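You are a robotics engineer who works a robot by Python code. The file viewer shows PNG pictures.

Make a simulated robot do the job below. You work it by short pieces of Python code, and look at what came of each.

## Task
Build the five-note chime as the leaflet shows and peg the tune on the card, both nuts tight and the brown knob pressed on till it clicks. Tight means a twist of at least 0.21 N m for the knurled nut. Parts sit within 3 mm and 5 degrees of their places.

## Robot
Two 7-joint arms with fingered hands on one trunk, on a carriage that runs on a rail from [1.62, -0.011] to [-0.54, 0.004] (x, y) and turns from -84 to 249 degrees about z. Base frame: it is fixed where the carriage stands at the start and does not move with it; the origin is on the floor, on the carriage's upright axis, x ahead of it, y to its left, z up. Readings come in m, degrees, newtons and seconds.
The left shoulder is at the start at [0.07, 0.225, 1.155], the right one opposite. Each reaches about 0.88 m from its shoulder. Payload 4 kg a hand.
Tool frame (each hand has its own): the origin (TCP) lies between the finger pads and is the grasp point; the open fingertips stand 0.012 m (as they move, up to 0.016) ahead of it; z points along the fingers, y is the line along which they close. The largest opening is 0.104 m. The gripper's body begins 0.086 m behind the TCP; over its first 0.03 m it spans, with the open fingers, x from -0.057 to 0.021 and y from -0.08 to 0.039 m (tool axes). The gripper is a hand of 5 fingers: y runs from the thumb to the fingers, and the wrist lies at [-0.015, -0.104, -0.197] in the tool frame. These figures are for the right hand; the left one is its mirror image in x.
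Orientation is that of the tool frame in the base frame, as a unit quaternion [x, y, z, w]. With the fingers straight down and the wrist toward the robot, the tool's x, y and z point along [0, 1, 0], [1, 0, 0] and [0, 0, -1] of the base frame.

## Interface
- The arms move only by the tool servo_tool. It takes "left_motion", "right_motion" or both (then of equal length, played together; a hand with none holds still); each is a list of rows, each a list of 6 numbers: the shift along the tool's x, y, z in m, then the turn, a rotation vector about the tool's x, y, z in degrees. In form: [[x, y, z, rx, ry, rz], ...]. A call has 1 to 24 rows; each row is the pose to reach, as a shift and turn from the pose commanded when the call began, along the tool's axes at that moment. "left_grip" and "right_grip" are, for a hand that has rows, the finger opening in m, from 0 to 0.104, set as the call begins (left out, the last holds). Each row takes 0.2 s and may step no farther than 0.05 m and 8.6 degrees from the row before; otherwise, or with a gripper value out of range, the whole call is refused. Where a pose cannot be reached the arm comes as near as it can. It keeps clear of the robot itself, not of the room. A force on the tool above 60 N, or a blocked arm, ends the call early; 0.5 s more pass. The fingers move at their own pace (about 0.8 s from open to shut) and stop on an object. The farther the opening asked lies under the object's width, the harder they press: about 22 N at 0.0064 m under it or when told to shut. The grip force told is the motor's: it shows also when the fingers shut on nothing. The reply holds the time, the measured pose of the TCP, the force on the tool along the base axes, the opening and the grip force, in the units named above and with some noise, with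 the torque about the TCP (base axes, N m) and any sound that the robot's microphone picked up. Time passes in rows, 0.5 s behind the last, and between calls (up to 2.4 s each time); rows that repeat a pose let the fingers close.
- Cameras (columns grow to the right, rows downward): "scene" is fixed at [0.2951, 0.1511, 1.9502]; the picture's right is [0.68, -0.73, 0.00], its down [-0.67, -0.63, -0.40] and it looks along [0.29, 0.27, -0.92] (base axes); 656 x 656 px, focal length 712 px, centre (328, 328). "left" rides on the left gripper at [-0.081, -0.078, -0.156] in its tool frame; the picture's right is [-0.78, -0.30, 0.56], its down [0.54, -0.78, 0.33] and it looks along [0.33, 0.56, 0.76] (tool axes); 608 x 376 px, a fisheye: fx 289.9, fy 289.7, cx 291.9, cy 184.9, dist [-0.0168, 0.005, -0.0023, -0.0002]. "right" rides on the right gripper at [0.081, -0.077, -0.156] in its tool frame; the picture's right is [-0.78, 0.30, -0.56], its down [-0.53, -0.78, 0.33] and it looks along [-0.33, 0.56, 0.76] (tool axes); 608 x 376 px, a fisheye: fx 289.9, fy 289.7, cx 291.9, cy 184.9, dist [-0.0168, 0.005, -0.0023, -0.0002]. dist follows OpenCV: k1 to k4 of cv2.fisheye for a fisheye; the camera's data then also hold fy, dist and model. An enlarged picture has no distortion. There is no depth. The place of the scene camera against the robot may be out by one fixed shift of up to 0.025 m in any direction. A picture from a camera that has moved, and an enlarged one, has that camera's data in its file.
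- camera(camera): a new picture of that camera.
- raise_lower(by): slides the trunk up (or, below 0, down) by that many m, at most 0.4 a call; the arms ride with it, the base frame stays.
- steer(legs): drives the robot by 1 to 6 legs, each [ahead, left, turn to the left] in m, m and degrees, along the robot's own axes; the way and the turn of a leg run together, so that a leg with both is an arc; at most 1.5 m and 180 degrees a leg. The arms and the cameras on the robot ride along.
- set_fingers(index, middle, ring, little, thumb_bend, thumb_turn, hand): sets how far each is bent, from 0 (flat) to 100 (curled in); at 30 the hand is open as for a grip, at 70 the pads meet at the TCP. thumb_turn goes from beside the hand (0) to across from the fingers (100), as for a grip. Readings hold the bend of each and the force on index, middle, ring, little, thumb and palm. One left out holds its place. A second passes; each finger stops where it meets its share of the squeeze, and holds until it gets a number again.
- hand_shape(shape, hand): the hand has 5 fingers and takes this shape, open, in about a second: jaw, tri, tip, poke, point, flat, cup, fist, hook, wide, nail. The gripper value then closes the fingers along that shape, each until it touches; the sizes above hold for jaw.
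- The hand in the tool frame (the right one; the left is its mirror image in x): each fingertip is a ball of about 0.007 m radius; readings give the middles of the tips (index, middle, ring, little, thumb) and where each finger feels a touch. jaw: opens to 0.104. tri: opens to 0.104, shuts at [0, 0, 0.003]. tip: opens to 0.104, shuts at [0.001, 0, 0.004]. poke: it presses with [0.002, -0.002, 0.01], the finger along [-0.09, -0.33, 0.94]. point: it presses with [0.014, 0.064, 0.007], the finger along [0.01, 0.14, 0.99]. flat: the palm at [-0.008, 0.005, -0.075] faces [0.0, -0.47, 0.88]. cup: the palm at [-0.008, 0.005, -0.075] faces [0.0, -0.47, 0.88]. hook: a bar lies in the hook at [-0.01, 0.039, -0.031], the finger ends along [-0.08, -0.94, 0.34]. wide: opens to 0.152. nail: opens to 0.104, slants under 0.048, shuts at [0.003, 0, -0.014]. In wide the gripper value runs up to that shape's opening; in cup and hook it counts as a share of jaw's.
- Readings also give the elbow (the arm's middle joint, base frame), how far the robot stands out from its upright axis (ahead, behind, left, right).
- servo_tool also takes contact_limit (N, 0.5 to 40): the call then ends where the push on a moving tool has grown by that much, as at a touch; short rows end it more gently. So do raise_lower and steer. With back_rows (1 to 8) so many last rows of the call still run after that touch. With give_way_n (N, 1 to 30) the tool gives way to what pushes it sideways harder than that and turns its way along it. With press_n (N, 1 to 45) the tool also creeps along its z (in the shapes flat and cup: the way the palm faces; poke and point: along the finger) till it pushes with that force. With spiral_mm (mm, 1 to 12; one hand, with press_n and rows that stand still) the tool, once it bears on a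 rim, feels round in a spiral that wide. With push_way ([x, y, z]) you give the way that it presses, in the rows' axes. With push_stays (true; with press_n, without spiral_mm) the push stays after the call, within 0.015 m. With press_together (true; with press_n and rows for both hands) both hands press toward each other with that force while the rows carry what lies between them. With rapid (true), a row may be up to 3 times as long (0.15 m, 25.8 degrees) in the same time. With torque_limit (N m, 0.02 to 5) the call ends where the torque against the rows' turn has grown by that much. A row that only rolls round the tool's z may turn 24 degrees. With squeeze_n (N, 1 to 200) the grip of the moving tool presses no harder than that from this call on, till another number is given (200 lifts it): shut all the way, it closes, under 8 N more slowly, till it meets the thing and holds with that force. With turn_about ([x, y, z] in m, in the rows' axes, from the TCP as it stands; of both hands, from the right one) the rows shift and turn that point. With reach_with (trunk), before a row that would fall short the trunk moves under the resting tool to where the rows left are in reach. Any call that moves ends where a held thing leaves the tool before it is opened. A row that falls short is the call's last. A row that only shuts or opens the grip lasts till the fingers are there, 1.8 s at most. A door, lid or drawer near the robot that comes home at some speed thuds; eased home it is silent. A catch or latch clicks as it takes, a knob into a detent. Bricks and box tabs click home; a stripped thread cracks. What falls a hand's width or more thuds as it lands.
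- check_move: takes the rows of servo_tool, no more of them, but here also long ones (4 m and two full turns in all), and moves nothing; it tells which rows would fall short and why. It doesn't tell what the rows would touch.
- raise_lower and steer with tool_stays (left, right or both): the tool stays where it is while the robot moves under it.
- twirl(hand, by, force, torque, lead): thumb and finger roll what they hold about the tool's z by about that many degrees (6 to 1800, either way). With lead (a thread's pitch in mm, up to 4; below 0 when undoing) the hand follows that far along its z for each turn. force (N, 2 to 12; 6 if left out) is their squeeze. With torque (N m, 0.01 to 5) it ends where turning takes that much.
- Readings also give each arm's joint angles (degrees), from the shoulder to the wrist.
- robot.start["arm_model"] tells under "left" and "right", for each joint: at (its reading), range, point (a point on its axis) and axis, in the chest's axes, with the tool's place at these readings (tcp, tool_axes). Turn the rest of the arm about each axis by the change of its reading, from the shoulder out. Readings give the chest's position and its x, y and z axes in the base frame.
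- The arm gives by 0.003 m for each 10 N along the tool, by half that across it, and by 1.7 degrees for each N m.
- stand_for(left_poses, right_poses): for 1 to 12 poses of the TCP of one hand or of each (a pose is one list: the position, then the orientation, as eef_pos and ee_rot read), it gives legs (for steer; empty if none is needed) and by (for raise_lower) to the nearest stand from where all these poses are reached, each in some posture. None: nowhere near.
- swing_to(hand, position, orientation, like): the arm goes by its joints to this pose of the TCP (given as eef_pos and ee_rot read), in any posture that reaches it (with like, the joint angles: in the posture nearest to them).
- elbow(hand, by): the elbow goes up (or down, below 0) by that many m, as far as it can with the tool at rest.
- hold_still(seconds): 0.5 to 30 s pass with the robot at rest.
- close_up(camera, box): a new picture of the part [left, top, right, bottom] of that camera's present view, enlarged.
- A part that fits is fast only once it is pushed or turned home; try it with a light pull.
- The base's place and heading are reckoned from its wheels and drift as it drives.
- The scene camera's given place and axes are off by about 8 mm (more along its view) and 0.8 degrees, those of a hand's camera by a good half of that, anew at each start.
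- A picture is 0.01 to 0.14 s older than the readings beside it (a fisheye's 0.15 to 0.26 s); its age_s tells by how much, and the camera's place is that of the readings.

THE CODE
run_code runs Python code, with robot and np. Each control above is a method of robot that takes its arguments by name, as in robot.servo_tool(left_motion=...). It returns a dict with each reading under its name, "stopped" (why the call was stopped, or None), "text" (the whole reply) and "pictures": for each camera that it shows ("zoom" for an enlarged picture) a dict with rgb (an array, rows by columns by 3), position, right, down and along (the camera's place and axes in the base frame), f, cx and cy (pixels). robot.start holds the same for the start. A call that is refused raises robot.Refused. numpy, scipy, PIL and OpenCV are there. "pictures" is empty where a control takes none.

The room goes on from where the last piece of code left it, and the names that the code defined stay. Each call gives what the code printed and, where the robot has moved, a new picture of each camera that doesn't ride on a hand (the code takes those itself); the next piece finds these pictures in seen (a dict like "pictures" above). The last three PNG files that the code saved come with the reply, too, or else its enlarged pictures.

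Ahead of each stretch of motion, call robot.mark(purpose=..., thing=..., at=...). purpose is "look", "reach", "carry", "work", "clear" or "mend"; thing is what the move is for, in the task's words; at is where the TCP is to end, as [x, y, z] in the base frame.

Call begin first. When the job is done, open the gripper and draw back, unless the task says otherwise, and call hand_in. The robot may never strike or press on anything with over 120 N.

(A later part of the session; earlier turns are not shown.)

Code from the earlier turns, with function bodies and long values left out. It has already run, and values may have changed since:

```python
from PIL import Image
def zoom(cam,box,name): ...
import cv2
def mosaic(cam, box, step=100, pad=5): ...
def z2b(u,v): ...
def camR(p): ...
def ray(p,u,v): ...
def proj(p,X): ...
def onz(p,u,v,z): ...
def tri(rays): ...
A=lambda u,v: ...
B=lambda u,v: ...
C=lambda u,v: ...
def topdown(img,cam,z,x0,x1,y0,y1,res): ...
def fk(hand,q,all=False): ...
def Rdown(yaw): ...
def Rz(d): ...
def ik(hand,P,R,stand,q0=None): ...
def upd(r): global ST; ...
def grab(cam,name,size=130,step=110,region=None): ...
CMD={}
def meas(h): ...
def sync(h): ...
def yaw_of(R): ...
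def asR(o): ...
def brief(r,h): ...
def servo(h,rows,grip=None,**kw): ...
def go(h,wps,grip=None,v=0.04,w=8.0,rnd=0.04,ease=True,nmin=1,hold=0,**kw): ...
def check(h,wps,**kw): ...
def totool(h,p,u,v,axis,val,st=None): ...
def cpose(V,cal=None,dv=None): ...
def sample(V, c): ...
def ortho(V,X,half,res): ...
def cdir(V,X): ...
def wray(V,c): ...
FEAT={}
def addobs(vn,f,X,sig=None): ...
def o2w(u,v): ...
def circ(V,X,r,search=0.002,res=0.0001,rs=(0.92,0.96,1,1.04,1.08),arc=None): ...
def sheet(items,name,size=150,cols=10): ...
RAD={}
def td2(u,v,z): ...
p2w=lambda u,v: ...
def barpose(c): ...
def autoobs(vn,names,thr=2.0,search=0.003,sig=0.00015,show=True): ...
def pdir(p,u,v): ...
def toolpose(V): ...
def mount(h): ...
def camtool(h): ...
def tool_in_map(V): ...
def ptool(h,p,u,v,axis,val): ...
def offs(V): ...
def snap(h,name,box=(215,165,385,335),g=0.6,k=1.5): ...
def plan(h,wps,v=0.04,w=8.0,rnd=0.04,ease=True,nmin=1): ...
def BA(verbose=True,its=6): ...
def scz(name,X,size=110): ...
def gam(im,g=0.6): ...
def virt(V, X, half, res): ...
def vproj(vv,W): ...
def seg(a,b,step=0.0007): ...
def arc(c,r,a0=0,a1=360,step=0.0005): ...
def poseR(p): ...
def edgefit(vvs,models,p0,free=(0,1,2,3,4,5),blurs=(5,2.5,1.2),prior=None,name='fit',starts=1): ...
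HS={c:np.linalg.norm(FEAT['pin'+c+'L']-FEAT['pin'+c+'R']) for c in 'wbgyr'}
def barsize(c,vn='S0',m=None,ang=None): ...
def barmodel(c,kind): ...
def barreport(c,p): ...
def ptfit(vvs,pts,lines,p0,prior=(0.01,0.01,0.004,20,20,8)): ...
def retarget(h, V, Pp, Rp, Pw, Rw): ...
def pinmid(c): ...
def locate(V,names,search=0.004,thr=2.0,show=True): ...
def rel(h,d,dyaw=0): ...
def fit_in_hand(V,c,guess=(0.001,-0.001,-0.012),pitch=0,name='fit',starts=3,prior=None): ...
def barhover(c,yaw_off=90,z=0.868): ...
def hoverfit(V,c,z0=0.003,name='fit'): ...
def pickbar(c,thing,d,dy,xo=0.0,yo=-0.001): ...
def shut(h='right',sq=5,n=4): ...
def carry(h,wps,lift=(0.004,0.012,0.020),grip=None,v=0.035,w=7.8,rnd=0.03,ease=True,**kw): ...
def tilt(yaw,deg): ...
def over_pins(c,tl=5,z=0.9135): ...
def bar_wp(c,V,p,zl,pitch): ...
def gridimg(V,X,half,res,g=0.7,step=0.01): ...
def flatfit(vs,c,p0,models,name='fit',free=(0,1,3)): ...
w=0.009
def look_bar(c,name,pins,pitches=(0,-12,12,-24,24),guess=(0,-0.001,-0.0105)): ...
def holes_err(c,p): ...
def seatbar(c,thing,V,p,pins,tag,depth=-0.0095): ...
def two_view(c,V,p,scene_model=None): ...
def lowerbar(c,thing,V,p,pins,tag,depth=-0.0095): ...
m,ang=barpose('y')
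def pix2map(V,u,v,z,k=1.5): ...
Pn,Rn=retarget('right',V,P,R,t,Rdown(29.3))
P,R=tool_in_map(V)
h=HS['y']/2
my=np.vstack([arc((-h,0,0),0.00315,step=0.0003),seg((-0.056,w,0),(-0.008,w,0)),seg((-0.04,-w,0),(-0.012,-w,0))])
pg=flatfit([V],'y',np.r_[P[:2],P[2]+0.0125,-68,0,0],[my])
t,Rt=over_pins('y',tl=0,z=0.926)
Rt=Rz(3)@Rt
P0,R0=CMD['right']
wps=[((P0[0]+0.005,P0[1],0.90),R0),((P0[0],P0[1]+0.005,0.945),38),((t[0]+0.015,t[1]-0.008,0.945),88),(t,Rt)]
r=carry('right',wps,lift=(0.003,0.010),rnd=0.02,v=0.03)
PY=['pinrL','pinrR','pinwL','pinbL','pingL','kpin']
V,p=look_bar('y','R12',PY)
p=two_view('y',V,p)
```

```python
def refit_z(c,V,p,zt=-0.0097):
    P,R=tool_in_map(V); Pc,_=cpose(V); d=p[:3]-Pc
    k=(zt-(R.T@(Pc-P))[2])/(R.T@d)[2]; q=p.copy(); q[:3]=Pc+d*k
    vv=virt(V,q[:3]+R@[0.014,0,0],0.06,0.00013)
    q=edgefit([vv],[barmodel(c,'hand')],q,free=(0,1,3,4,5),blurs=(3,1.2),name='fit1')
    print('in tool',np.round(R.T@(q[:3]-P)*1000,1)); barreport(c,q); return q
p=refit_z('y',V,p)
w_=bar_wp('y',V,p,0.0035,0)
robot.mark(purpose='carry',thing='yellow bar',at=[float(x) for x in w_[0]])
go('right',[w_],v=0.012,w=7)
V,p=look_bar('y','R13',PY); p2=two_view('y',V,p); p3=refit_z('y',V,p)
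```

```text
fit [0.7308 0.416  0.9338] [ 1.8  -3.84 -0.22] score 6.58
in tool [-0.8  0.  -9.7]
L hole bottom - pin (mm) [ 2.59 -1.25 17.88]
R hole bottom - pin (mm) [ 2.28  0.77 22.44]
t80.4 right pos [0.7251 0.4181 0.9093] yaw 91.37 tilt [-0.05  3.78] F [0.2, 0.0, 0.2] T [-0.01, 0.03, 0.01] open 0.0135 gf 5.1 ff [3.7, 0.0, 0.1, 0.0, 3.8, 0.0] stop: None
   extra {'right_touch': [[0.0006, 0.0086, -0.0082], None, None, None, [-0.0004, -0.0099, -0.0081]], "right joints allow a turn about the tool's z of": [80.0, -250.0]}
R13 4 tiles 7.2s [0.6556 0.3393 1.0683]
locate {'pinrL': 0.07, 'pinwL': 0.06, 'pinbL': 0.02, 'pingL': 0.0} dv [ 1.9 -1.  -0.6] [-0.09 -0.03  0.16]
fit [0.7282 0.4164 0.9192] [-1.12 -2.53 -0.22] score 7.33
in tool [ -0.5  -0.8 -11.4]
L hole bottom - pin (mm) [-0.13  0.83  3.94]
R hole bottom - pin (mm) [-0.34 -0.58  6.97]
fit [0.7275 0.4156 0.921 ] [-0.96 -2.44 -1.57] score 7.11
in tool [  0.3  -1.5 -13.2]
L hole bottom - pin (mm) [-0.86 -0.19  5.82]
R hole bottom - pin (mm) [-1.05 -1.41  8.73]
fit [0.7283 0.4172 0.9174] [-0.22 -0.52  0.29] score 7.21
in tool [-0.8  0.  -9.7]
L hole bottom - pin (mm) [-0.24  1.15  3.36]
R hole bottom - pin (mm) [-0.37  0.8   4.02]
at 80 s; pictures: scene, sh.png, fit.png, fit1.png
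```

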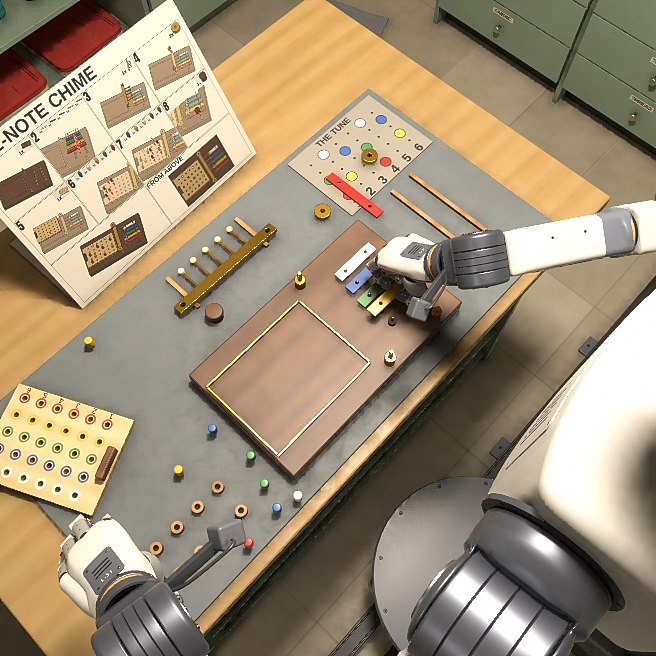

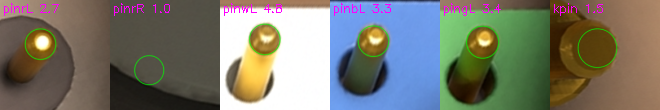

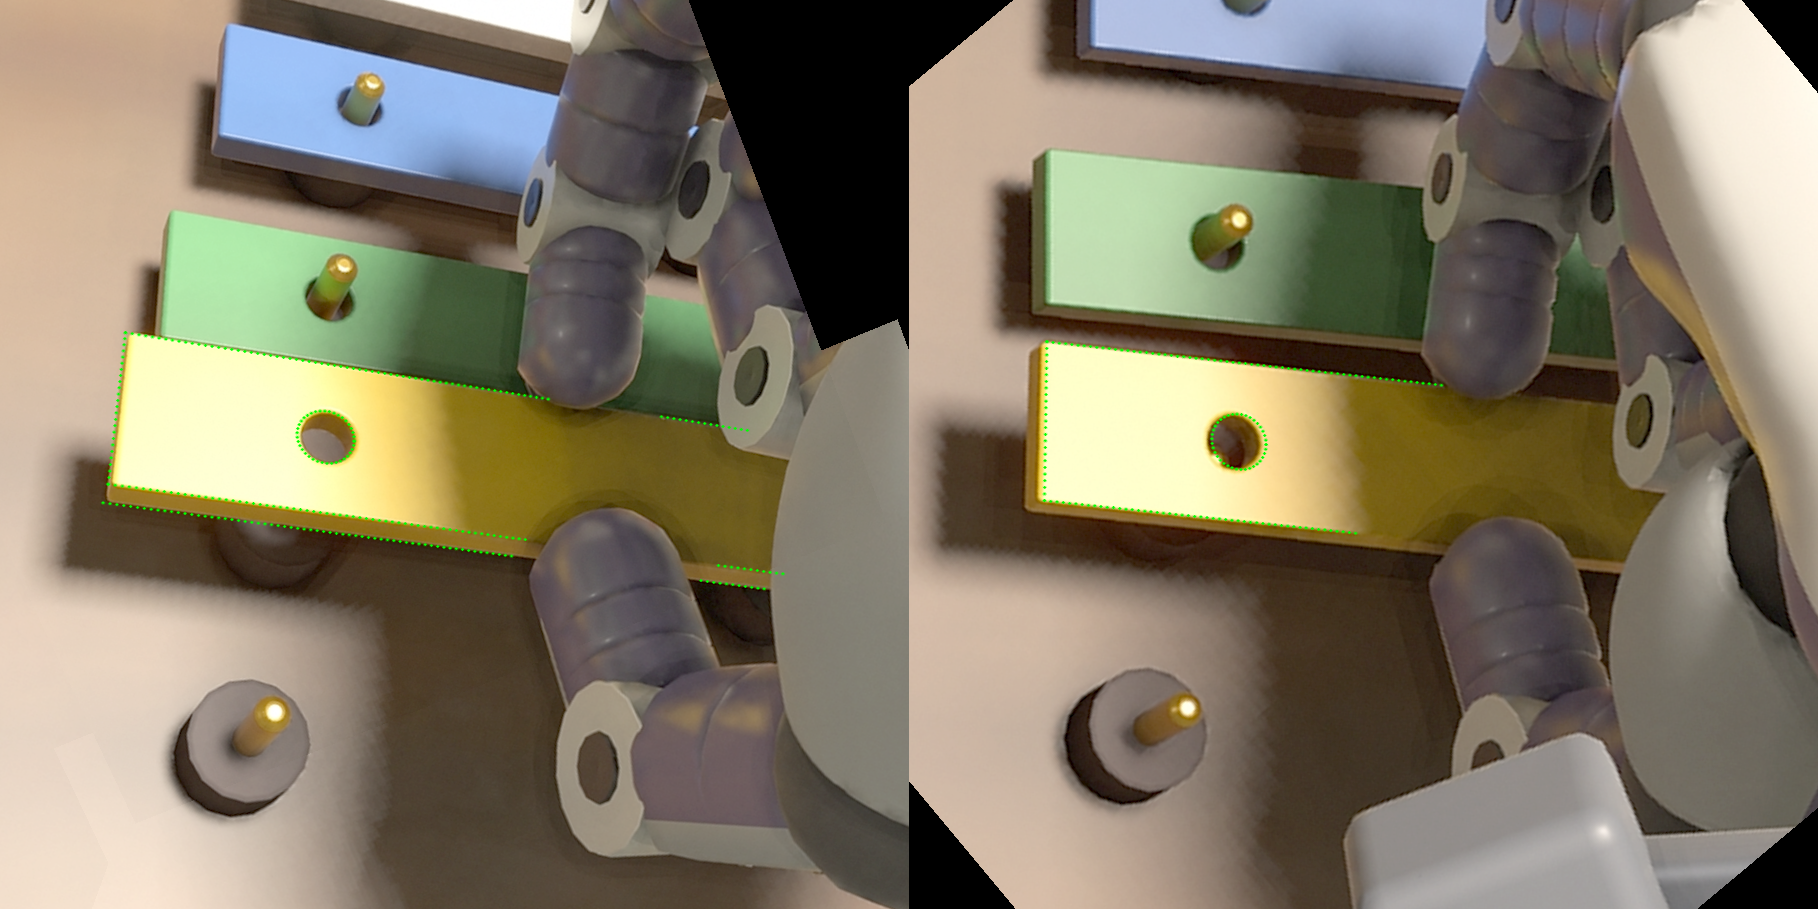

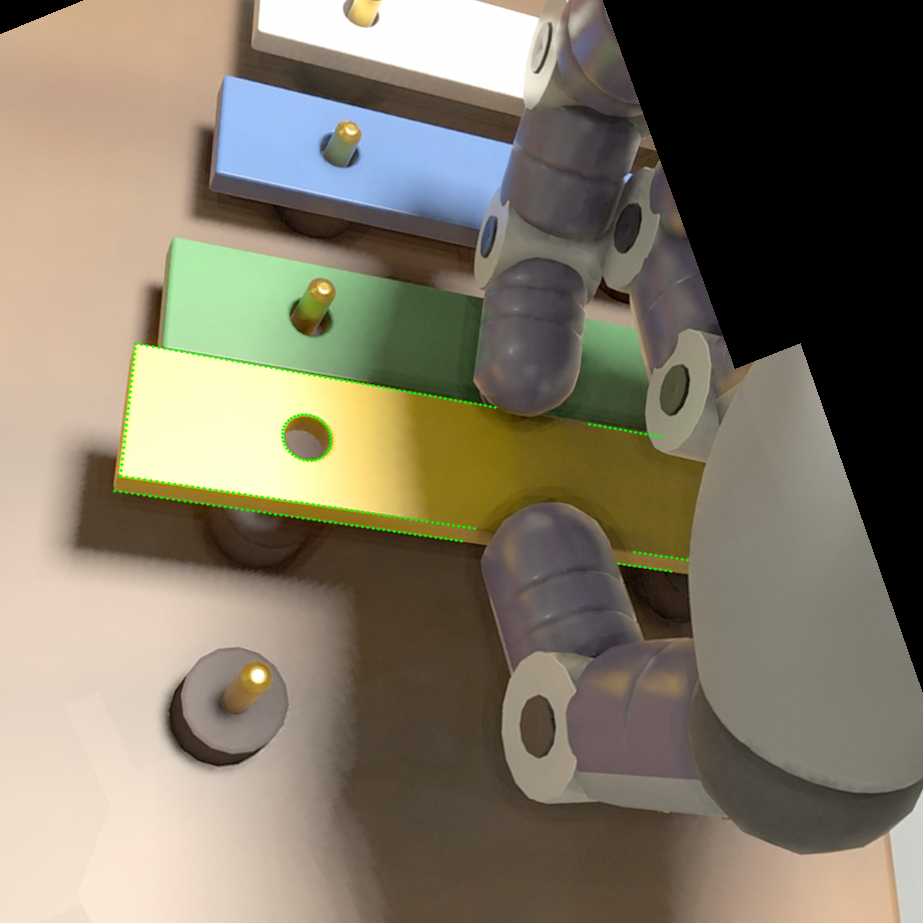

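```python
pa=(p+2*p3)/3; pa[0]-=0.0004
V,p=lowerbar('y','yellow bar',V,pa,PY,'R14',depth=-0.0098)
```

```text
t82.0 right pos [0.7246 0.4149 0.8965] yaw 91.96 tilt [-0.43  5.15] F [-0.5, 1.2, -1.2] T [0.04, 0.0, 0.01] open 0.0134 gf 4.5 ff [4.8, 0.1, 0.0, 0.1, 3.9, 0.1] stop: stopped in row 5 (right hand): the force on the tool changed by as much as was asked; the commanded pose now lies on the row's line, as far along as the tool got
   extra {'right_touch': [[0.0006, 0.0099, -0.0078], None, None, None, [0.0, -0.0093, -0.0081]], "right joints allow a turn about the tool's z of": [80.0, -250.0], 'stopped in row 5 (right hand)': "the force on the tool changed by as much as was asked; the commanded pose now lies on the row's line, as far along as the tool got"}
R14 4 tiles 7.8s [0.6624 0.3374 1.0599]
locate {'pinrL': 0.03, 'pinwL': 0.03, 'pinbL': 0.01, 'pingL': 0.03} dv [-0.3 -0.5 -0.8] [-0.04  0.01  0.08]
fit [0.7277 0.4155 0.9083] [ 0.17 -5.22 -3.11] score 7.14
in tool [  0.2  -0.1 -11.1]
L hole bottom - pin (mm) [-0.36 -1.07 -8.48]
R hole bottom - pin (mm) [-0.77 -0.97 -2.3 ]
fit [0.7278 0.4156 0.9081] [ 0.09 -5.4  -3.21] score 7.42
in tool [  0.1   0.  -11. ]
L hole bottom - pin (mm) [-0.25 -0.93 -8.76]
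R hole bottom - pin (mm) [-0.67 -0.93 -2.38]
at 82 s; pictures: scene, sh.png, fit.png
```

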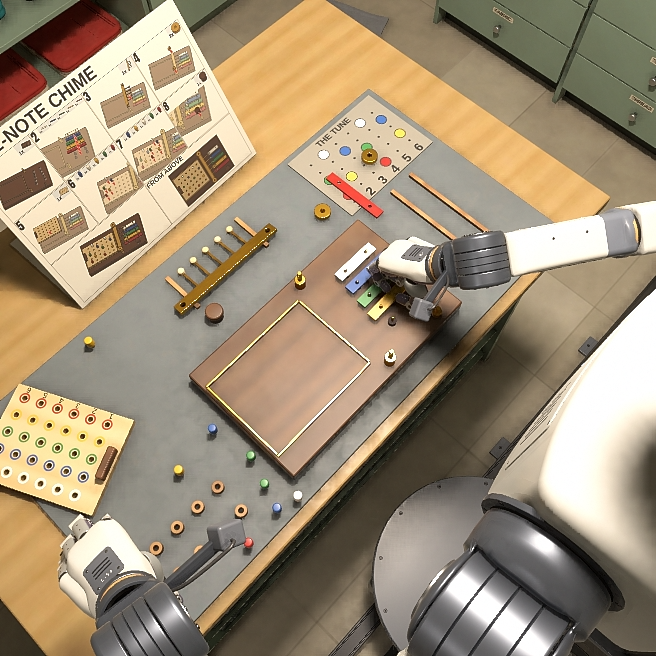

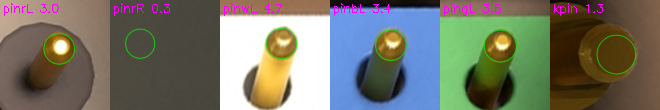

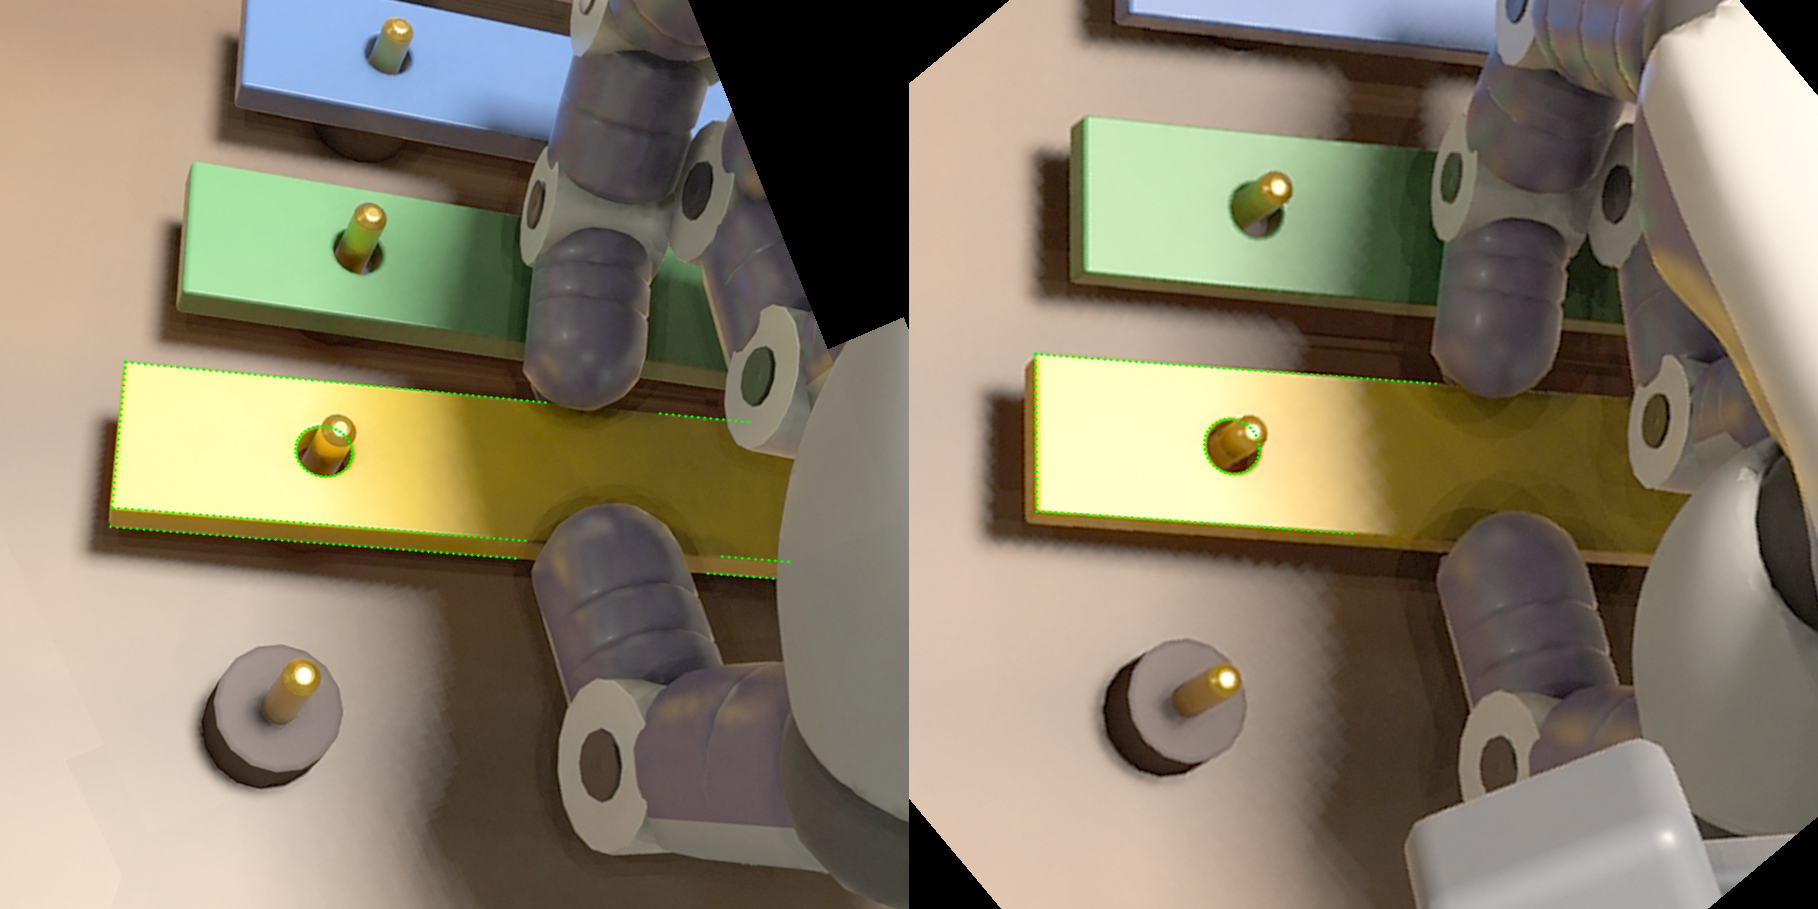

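```python
P,R=rel('right',(0.0004,0.0013,-0.0035))
robot.mark(purpose='carry',thing='yellow bar',at=[float(x) for x in P])
r=go('right',[(P+[0,0,0.003],R),(P,R)],v=0.004,ease='go',rnd=0.001,contact_limit=2.5)
V,p=look_bar('y','R15',PY[:1]+PY[2:5]); p=two_view('y',V,p)
```

```text
t83.6 right pos [0.726 0.418 0.895] yaw 91.85 tilt [-0.43  5.15] F [-0.7, 0.8, -0.7] T [0.02, 0.02, 0.01] open 0.0111 gf 4.8 ff [5.4, 0.0, 0.0, 0.1, 5.0, 0.1] stop: None
   extra {'right_touch': [[0.0004, 0.007, -0.0079], None, None, None, [0.0005, -0.0111, -0.0063]], "right joints allow a turn about the tool's z of": [80.0, -250.0]}
R15 4 tiles 7.3s [0.6617 0.3392 1.0573]
locate {'pinrL': 0.04, 'pinwL': 0.04, 'pinbL': 0.01, 'pingL': 0.02} dv [ 0.9 -0.7 -0.6] [-0.05 -0.02  0.11]
fit [0.7284 0.416  0.9052] [ 1.17 -3.05  1.61] score 7.32
in tool [ -0.   -1.3 -10.4]
L hole bottom - pin (mm) [  0.16  -0.81 -10.33]
R hole bottom - pin (mm) [-0.08  0.46 -6.7 ]
fit [0.7283 0.4156 0.906 ] [ 0.56 -4.4   1.1 ] score 7.64
in tool [  0.2  -1.7 -11.3]
L hole bottom - pin (mm) [  0.16  -0.89 -10.24]
R hole bottom - pin (mm) [-0.17 -0.33 -5.04]
at 84 s; pictures: scene, sh.png, fit.png
```

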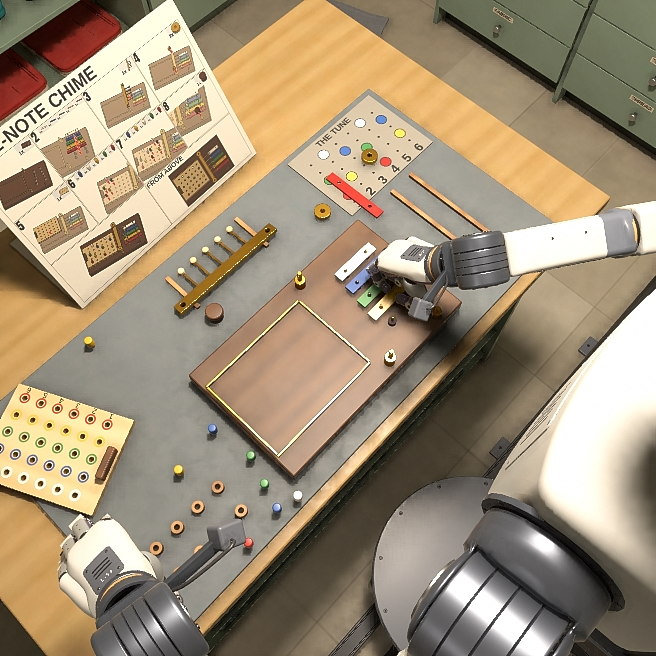

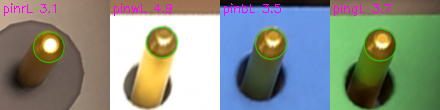

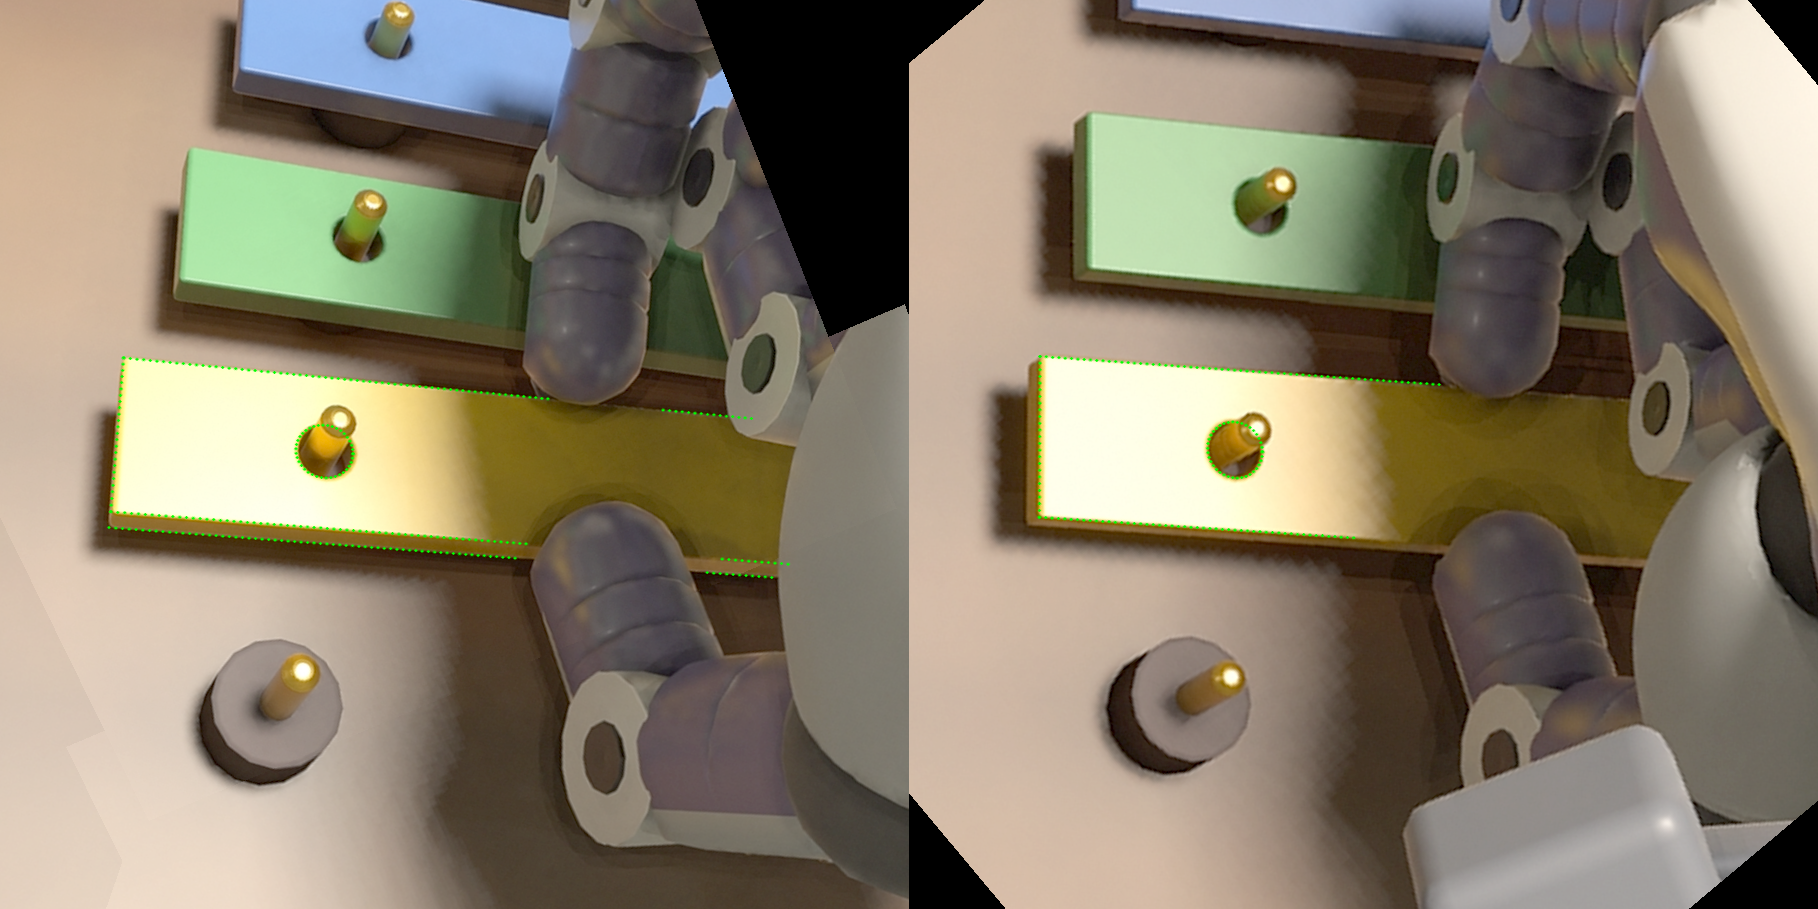

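```python
P,R=CMD['right']; m,ang=barpose('r'); print(m,ang)
Rn=Rdown(6); t=m-Rn@np.array([-0.0015,-0.0005,0]); t[2]=0.878
wps=[(P+[0,0,0.038],Rdown(88)),((t[0]-0.008,t[1]-0.015,0.93),14),(t,Rn)]
check('right',wps+[(t-[0,0,0.025],Rn)])
robot.mark(purpose='reach',thing='red bar',at=[float(x) for x in t])
r=carry('right',wps,lift=(0,0.001,0.007),grip=0.025,rnd=0.02)
V=grab('right','Rh',region=(100,120,360,376),size=150)
Image.fromarray(V['full']['rgb']).resize((1216,752),Image.LANCZOS).save('r.png')
S=scz('ts',(0.728,0.45,0.903),100)
Image.fromarray(gam(ortho(S,(0.728,0.45,0.9026),(0.07,0.07),0.0002)[0])).save('o1.png')
locate(V,['r2','c00','c01','c11','c12','c14','c22','c24','c20','c13'],show=False)
P,R=tool_in_map(V); print('tool',P,yaw_of(R),'bar in tool',R.T@(m-P),'nut',R.T@(FEAT['nutA']-P))
```

```text
[0.8417 0.6072 0.8676] 90.77571407839035
16 every row is in reach
right fingertips at the last pose, as now bent (base frame): [[0.854, 0.616, 0.868], [0.841, 0.603, 0.912], [0.84, 0.585, 0.919], [0.84, 0.574, 0.924], [0.826, 0.613, 0.869]]
t88.3 right pos [0.8424 0.6102 0.8794] yaw 6.16 tilt [-0.08 -0.09] F [0.6, 0.2, 0.1] T [0.03, -0.01, 0.0] open 0.0248 gf 0.1 ff [0.0, 0.0, 0.0, 0.0, 0.0, 0.1] stop: None
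   extra {"right joints allow a turn about the tool's z of": [50.0, -200.0]}
Rh 4 tiles 6.2s [0.757  0.6853 1.0341]
locate {'r2': 0.06, 'c00': 0.06, 'c01': 0.02, 'c11': 0.04, 'c12': 0.01, 'c14': 0.02, 'c22': 0.04, 'c24': 0.06, 'c13': 0.03} dv [-1.2 -1.3  1.2] [-0.14 -0.08  0.27]
tool [0.8416 0.6108 0.8808] 6.561220344914861 bar in tool [-0.0035 -0.0003  0.0132] nut [ 0.0187 -0.0648  0.0059]
at 88 s; pictures: scene, r.png, o1.png
```

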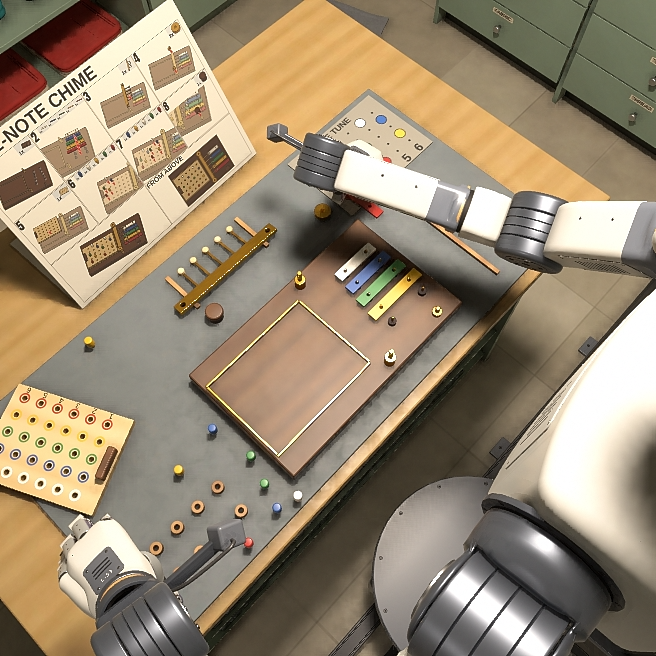

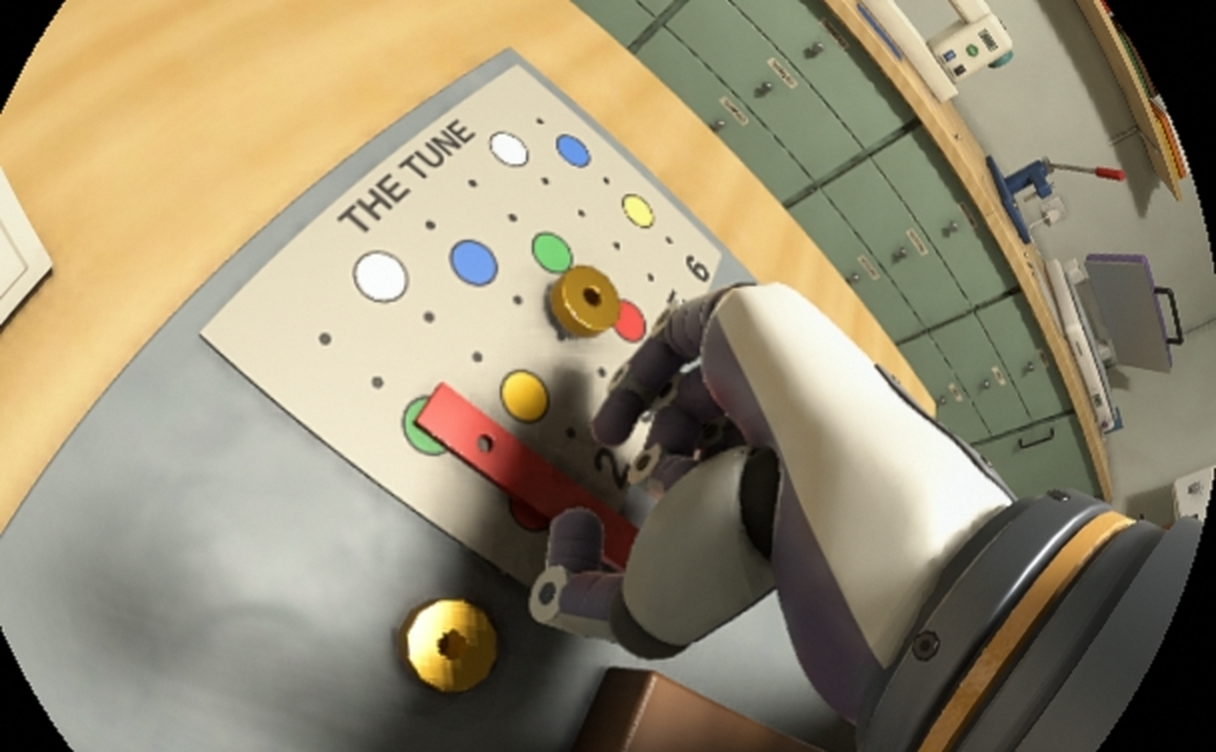

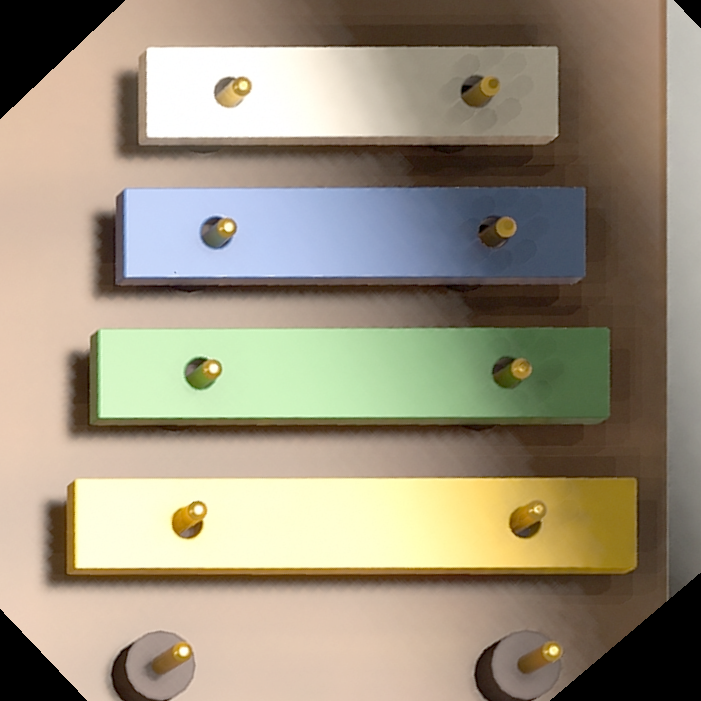

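```python
t=m-R@np.array([-0.0015,-0.0003,0]); t[2]=0.857
Pn,Rn=retarget('right',V,P,R,t,Rdown(4))
robot.mark(purpose='reach',thing='red bar',at=[float(x) for x in Pn])
r=go('right',[(Pn+[0,0,0.012],Rn),(Pn,Rn)],v=0.010,ease='go',rnd=0.004,contact_limit=3)
r=servo('right',[[0,0,0,0,0,0]]*3,press_n=3)
if r['right_ft_force'][2]>1.2:
    r=shut()
V=snap('right','Rh3',box=(170,150,385,365))
P,R=tool_in_map(V); h=HS['r']/2
my=np.vstack([arc((-h,0,0),0.00315,step=0.0003),seg((-0.061,w,0),(-0.008,w,0)),seg((-0.061,-w,0),(-0.012,-w,0)),seg((-0.061,-w,0),(-0.061,w,0))])
pg=flatfit([V],'r',np.r_[P[:2],P[2]+0.0125,-88,0,0],[my]); print(R.T@(pg[:3]-P))
```

```text
t89.7 right pos [0.8427 0.609  0.8562] yaw 3.73 tilt [ 0.57 -0.22] F [0.3, -0.2, -0.1] T [0.04, 0.0, -0.01] open 0.0248 gf 0.1 ff [0.0, 0.0, 0.0, 0.0, 0.1, 0.0] stop: None
   extra {"right joints allow a turn about the tool's z of": [40.0, -190.0]}
t90.9 right pos [0.8425 0.6092 0.854 ] yaw 3.81 tilt [ 0.65 -0.14] F [0.8, -0.2, 2.4] T [-0.02, 0.0, 0.05] open 0.0259 gf 0.1 ff [1.8, 0.1, 0.0, 0.1, 0.8, 0.0] stop: None
   extra {'left_mean force': [0.22, -0.26, -0.07], 'right_mean force': [0.44, -0.25, 1.67], 'right_touch': [[0.0053, 0.0165, -0.0069], None, None, None, [0.0012, -0.0206, -0.0069]], "right joints allow a turn about the tool's z of": [40.0, -190.0]}
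t92.6 right pos [0.8423 0.6094 0.8541] yaw 3.81 tilt [ 0.65 -0.14] F [-0.2, -0.5, 3.5] T [0.03, 0.0, 0.05] open 0.0148 gf 5.5 ff [5.4, 0.0, 0.0, 0.0, 5.0, 0.0] stop: None
   extra {'left_mean force': [0.22, 0.16, -0.14], 'right_mean force': [-0.08, 0.11, 3.18], 'right_touch': [[0.002, 0.01, -0.0097], None, None, None, [0.0004, -0.0091, -0.0103]], "right joints allow a turn about the tool's z of": [40.0, -190.0]}
fit [0.8436 0.607  0.867 ] [-88.25   0.     0.  ] score 4.98
[-0.0017  0.0002 -0.0125]
at 93 s; pictures: scene, snap.png, fit.png
```

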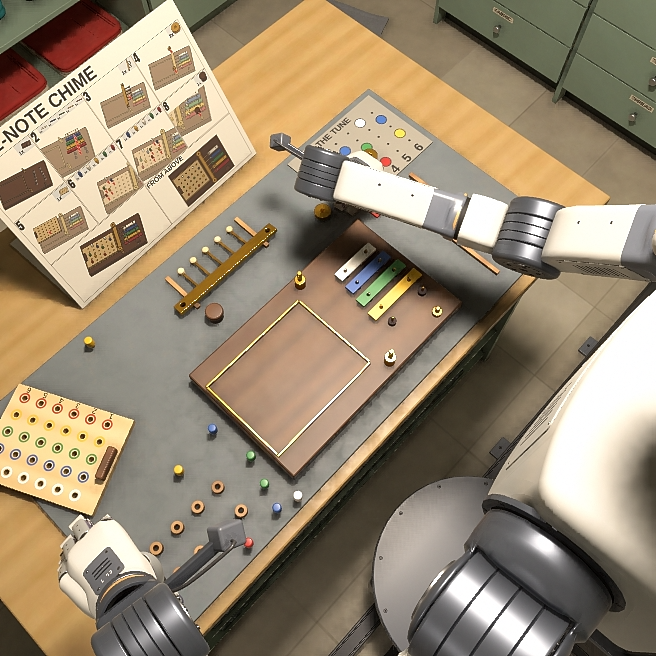

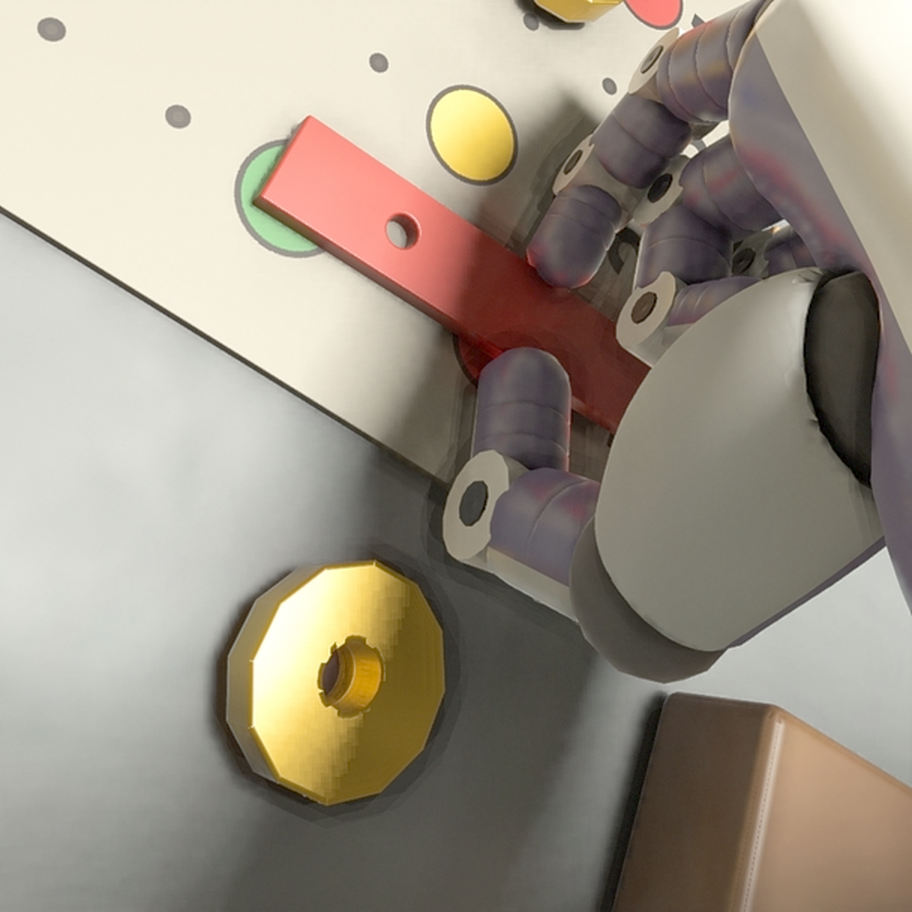

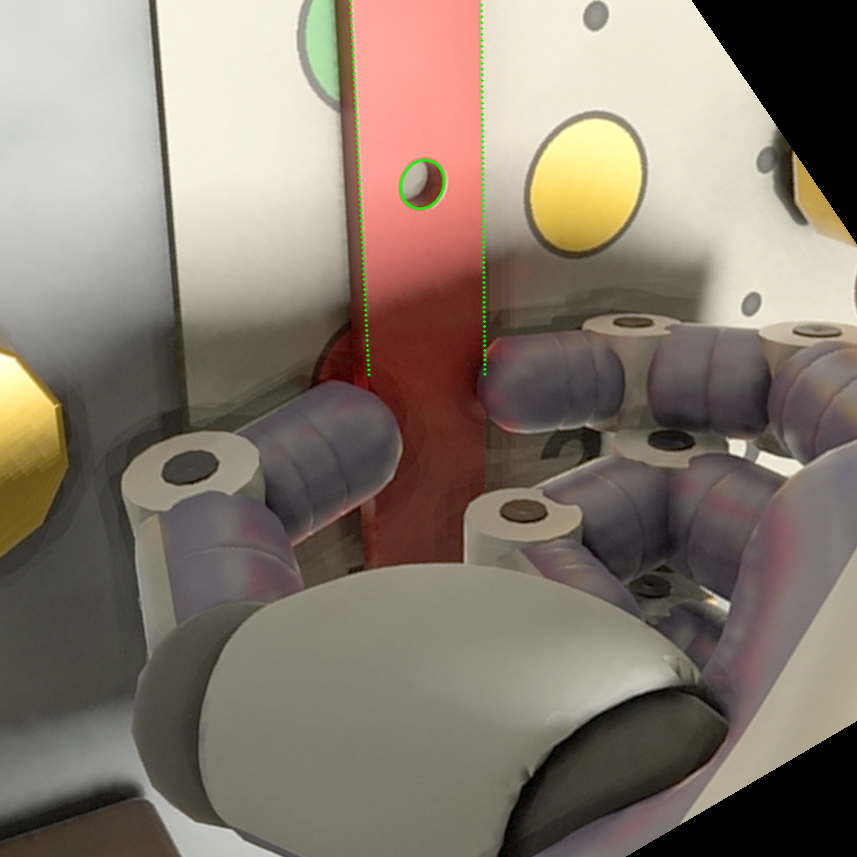

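```python
t,Rt=over_pins('r',tl=0,z=0.926); t[0]-=0.0015
P0,R0=CMD['right']
robot.mark(purpose='carry',thing='red bar',at=[float(x) for x in t])
wps=[((P0[0],P0[1]-0.005,0.95),12),((t[0]+0.01,t[1]+0.02,0.95),86),(t,Rt)]
check('right',wps)
r=carry('right',wps,lift=(0.003,0.010,0.018),rnd=0.03,v=0.035)
PR=['pinwL','pinbL','pingL','pinyL','pingR','postN']; RAD['postN']=0.003
def look_bar(c,name,pins,guess=(-0.001,-0.0003,-0.0097)):
    V=grab('right',name,region=(80,106,340,376),size=145,step=130)
    locate(V,pins)
    P,R=tool_in_map(V)
    p0=np.r_[P+R@np.array(guess),yaw_of(R)-90,0,0]
    vv=virt(V,p0[:3]+R@[0.018,0,0],0.06,0.00013); m=barmodel(c,'hand')
    g=cv2.GaussianBlur(np.sqrt(vv['img'].astype(np.float32)+8)*16,(0,0),1.0)
    gx=cv2.Sobel(g,cv2.CV_32F,1,0,ksize=3)/8; gy=cv2.Sobel(g,cv2.CV_32F,0,1,ksize=3)/8
    T=np.stack([(gx*gx).sum(-1),(gx*gy).sum(-1),(gy*gy).sum(-1)],-1); T=T/((T[...,0]+T[...,2]+4)**0.8)[...,None]; T=cv2.GaussianBlur(T,(0,0),3.5)
    from scipy.optimize import differential_evolution
    def cost(q):
        Rq=poseR(q); W=m[:,:3]@Rq.T+q[:3]; uv=vproj(vv,W); t=vproj(vv,W+0.0002*m[:,3:]@Rq.T)-uv; t/=np.linalg.norm(t,axis=1,keepdims=True)
        i=np.clip(np.round(uv).astype(int),0,T.shape[0]-1); v=T[i[:,1],i[:,0]]
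        return -(v[:,0]*t[:,1]**2-2*v[:,1]*t[:,0]*t[:,1]+v[:,2]*t[:,0]**2).mean()
    rg=np.array([.004,.003,.002,10,30,5])
    s=differential_evolution(cost,list(zip(p0-rg,p0+rg)),popsize=25,maxiter=120,tol=1e-3,seed=1,polish=False)
    p=edgefit([vv],[m],s.x,blurs=(2.5,1.2))
    print('in tool',np.round(R.T@(p[:3]-P)*1000,1)); barreport(c,p)
    return V,p
V,p=look_bar('r','R16',PR); p3=refit_z('r',V,p,-0.0103)
```

```text
16 every row is in reach
right fingertips at the last pose, as now bent (base frame): [[0.724, 0.404, 0.94], [0.735, 0.387, 0.981], [0.752, 0.383, 0.989], [0.764, 0.383, 0.994], [0.724, 0.375, 0.941]]
t96.8 right pos [0.7273 0.3891 0.9252] yaw 89.77 tilt [-0.11  0.11] F [-0.1, 0.1, -1.2] T [0.04, 0.01, 0.03] open 0.0139 gf 4.8 ff [3.4, 0.0, 0.1, 0.1, 3.6, 0.0] stop: None
   extra {'right_touch': [[0.0008, 0.0074, -0.0084], None, None, None, [0.0001, -0.0093, -0.0079]], "right joints allow a turn about the tool's z of": [70.0, -270.0]}
R16 4 tiles 6.9s [0.6479 0.3124 1.0813]
locate {'pinwL': 0.01, 'pinbL': 0.03, 'pingL': 0.01, 'pinyL': 0.01, 'postN': 0.04} dv [-0.  -0.5  1.2] [ 0.05 -0.01  0.11]
fit [0.7314 0.3885 0.938 ] [-1.12 -4.6   3.88] score 6.50
in tool [ -1.7   0.1 -10.6]
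L hole bottom - pin (mm) [ 3.31  1.4  21.3 ]
R hole bottom - pin (mm) [ 2.89 -0.17 27.18]
fit [0.7314 0.3886 0.9377] [-1.07 -4.51  4.09] score 6.49
in tool [ -1.8   0.2 -10.3]
L hole bottom - pin (mm) [ 3.32  1.52 21.1 ]
R hole bottom - pin (mm) [ 2.92  0.01 26.85]
at 97 s; pictures: scene, sh.png, fit.png, fit1.png
```

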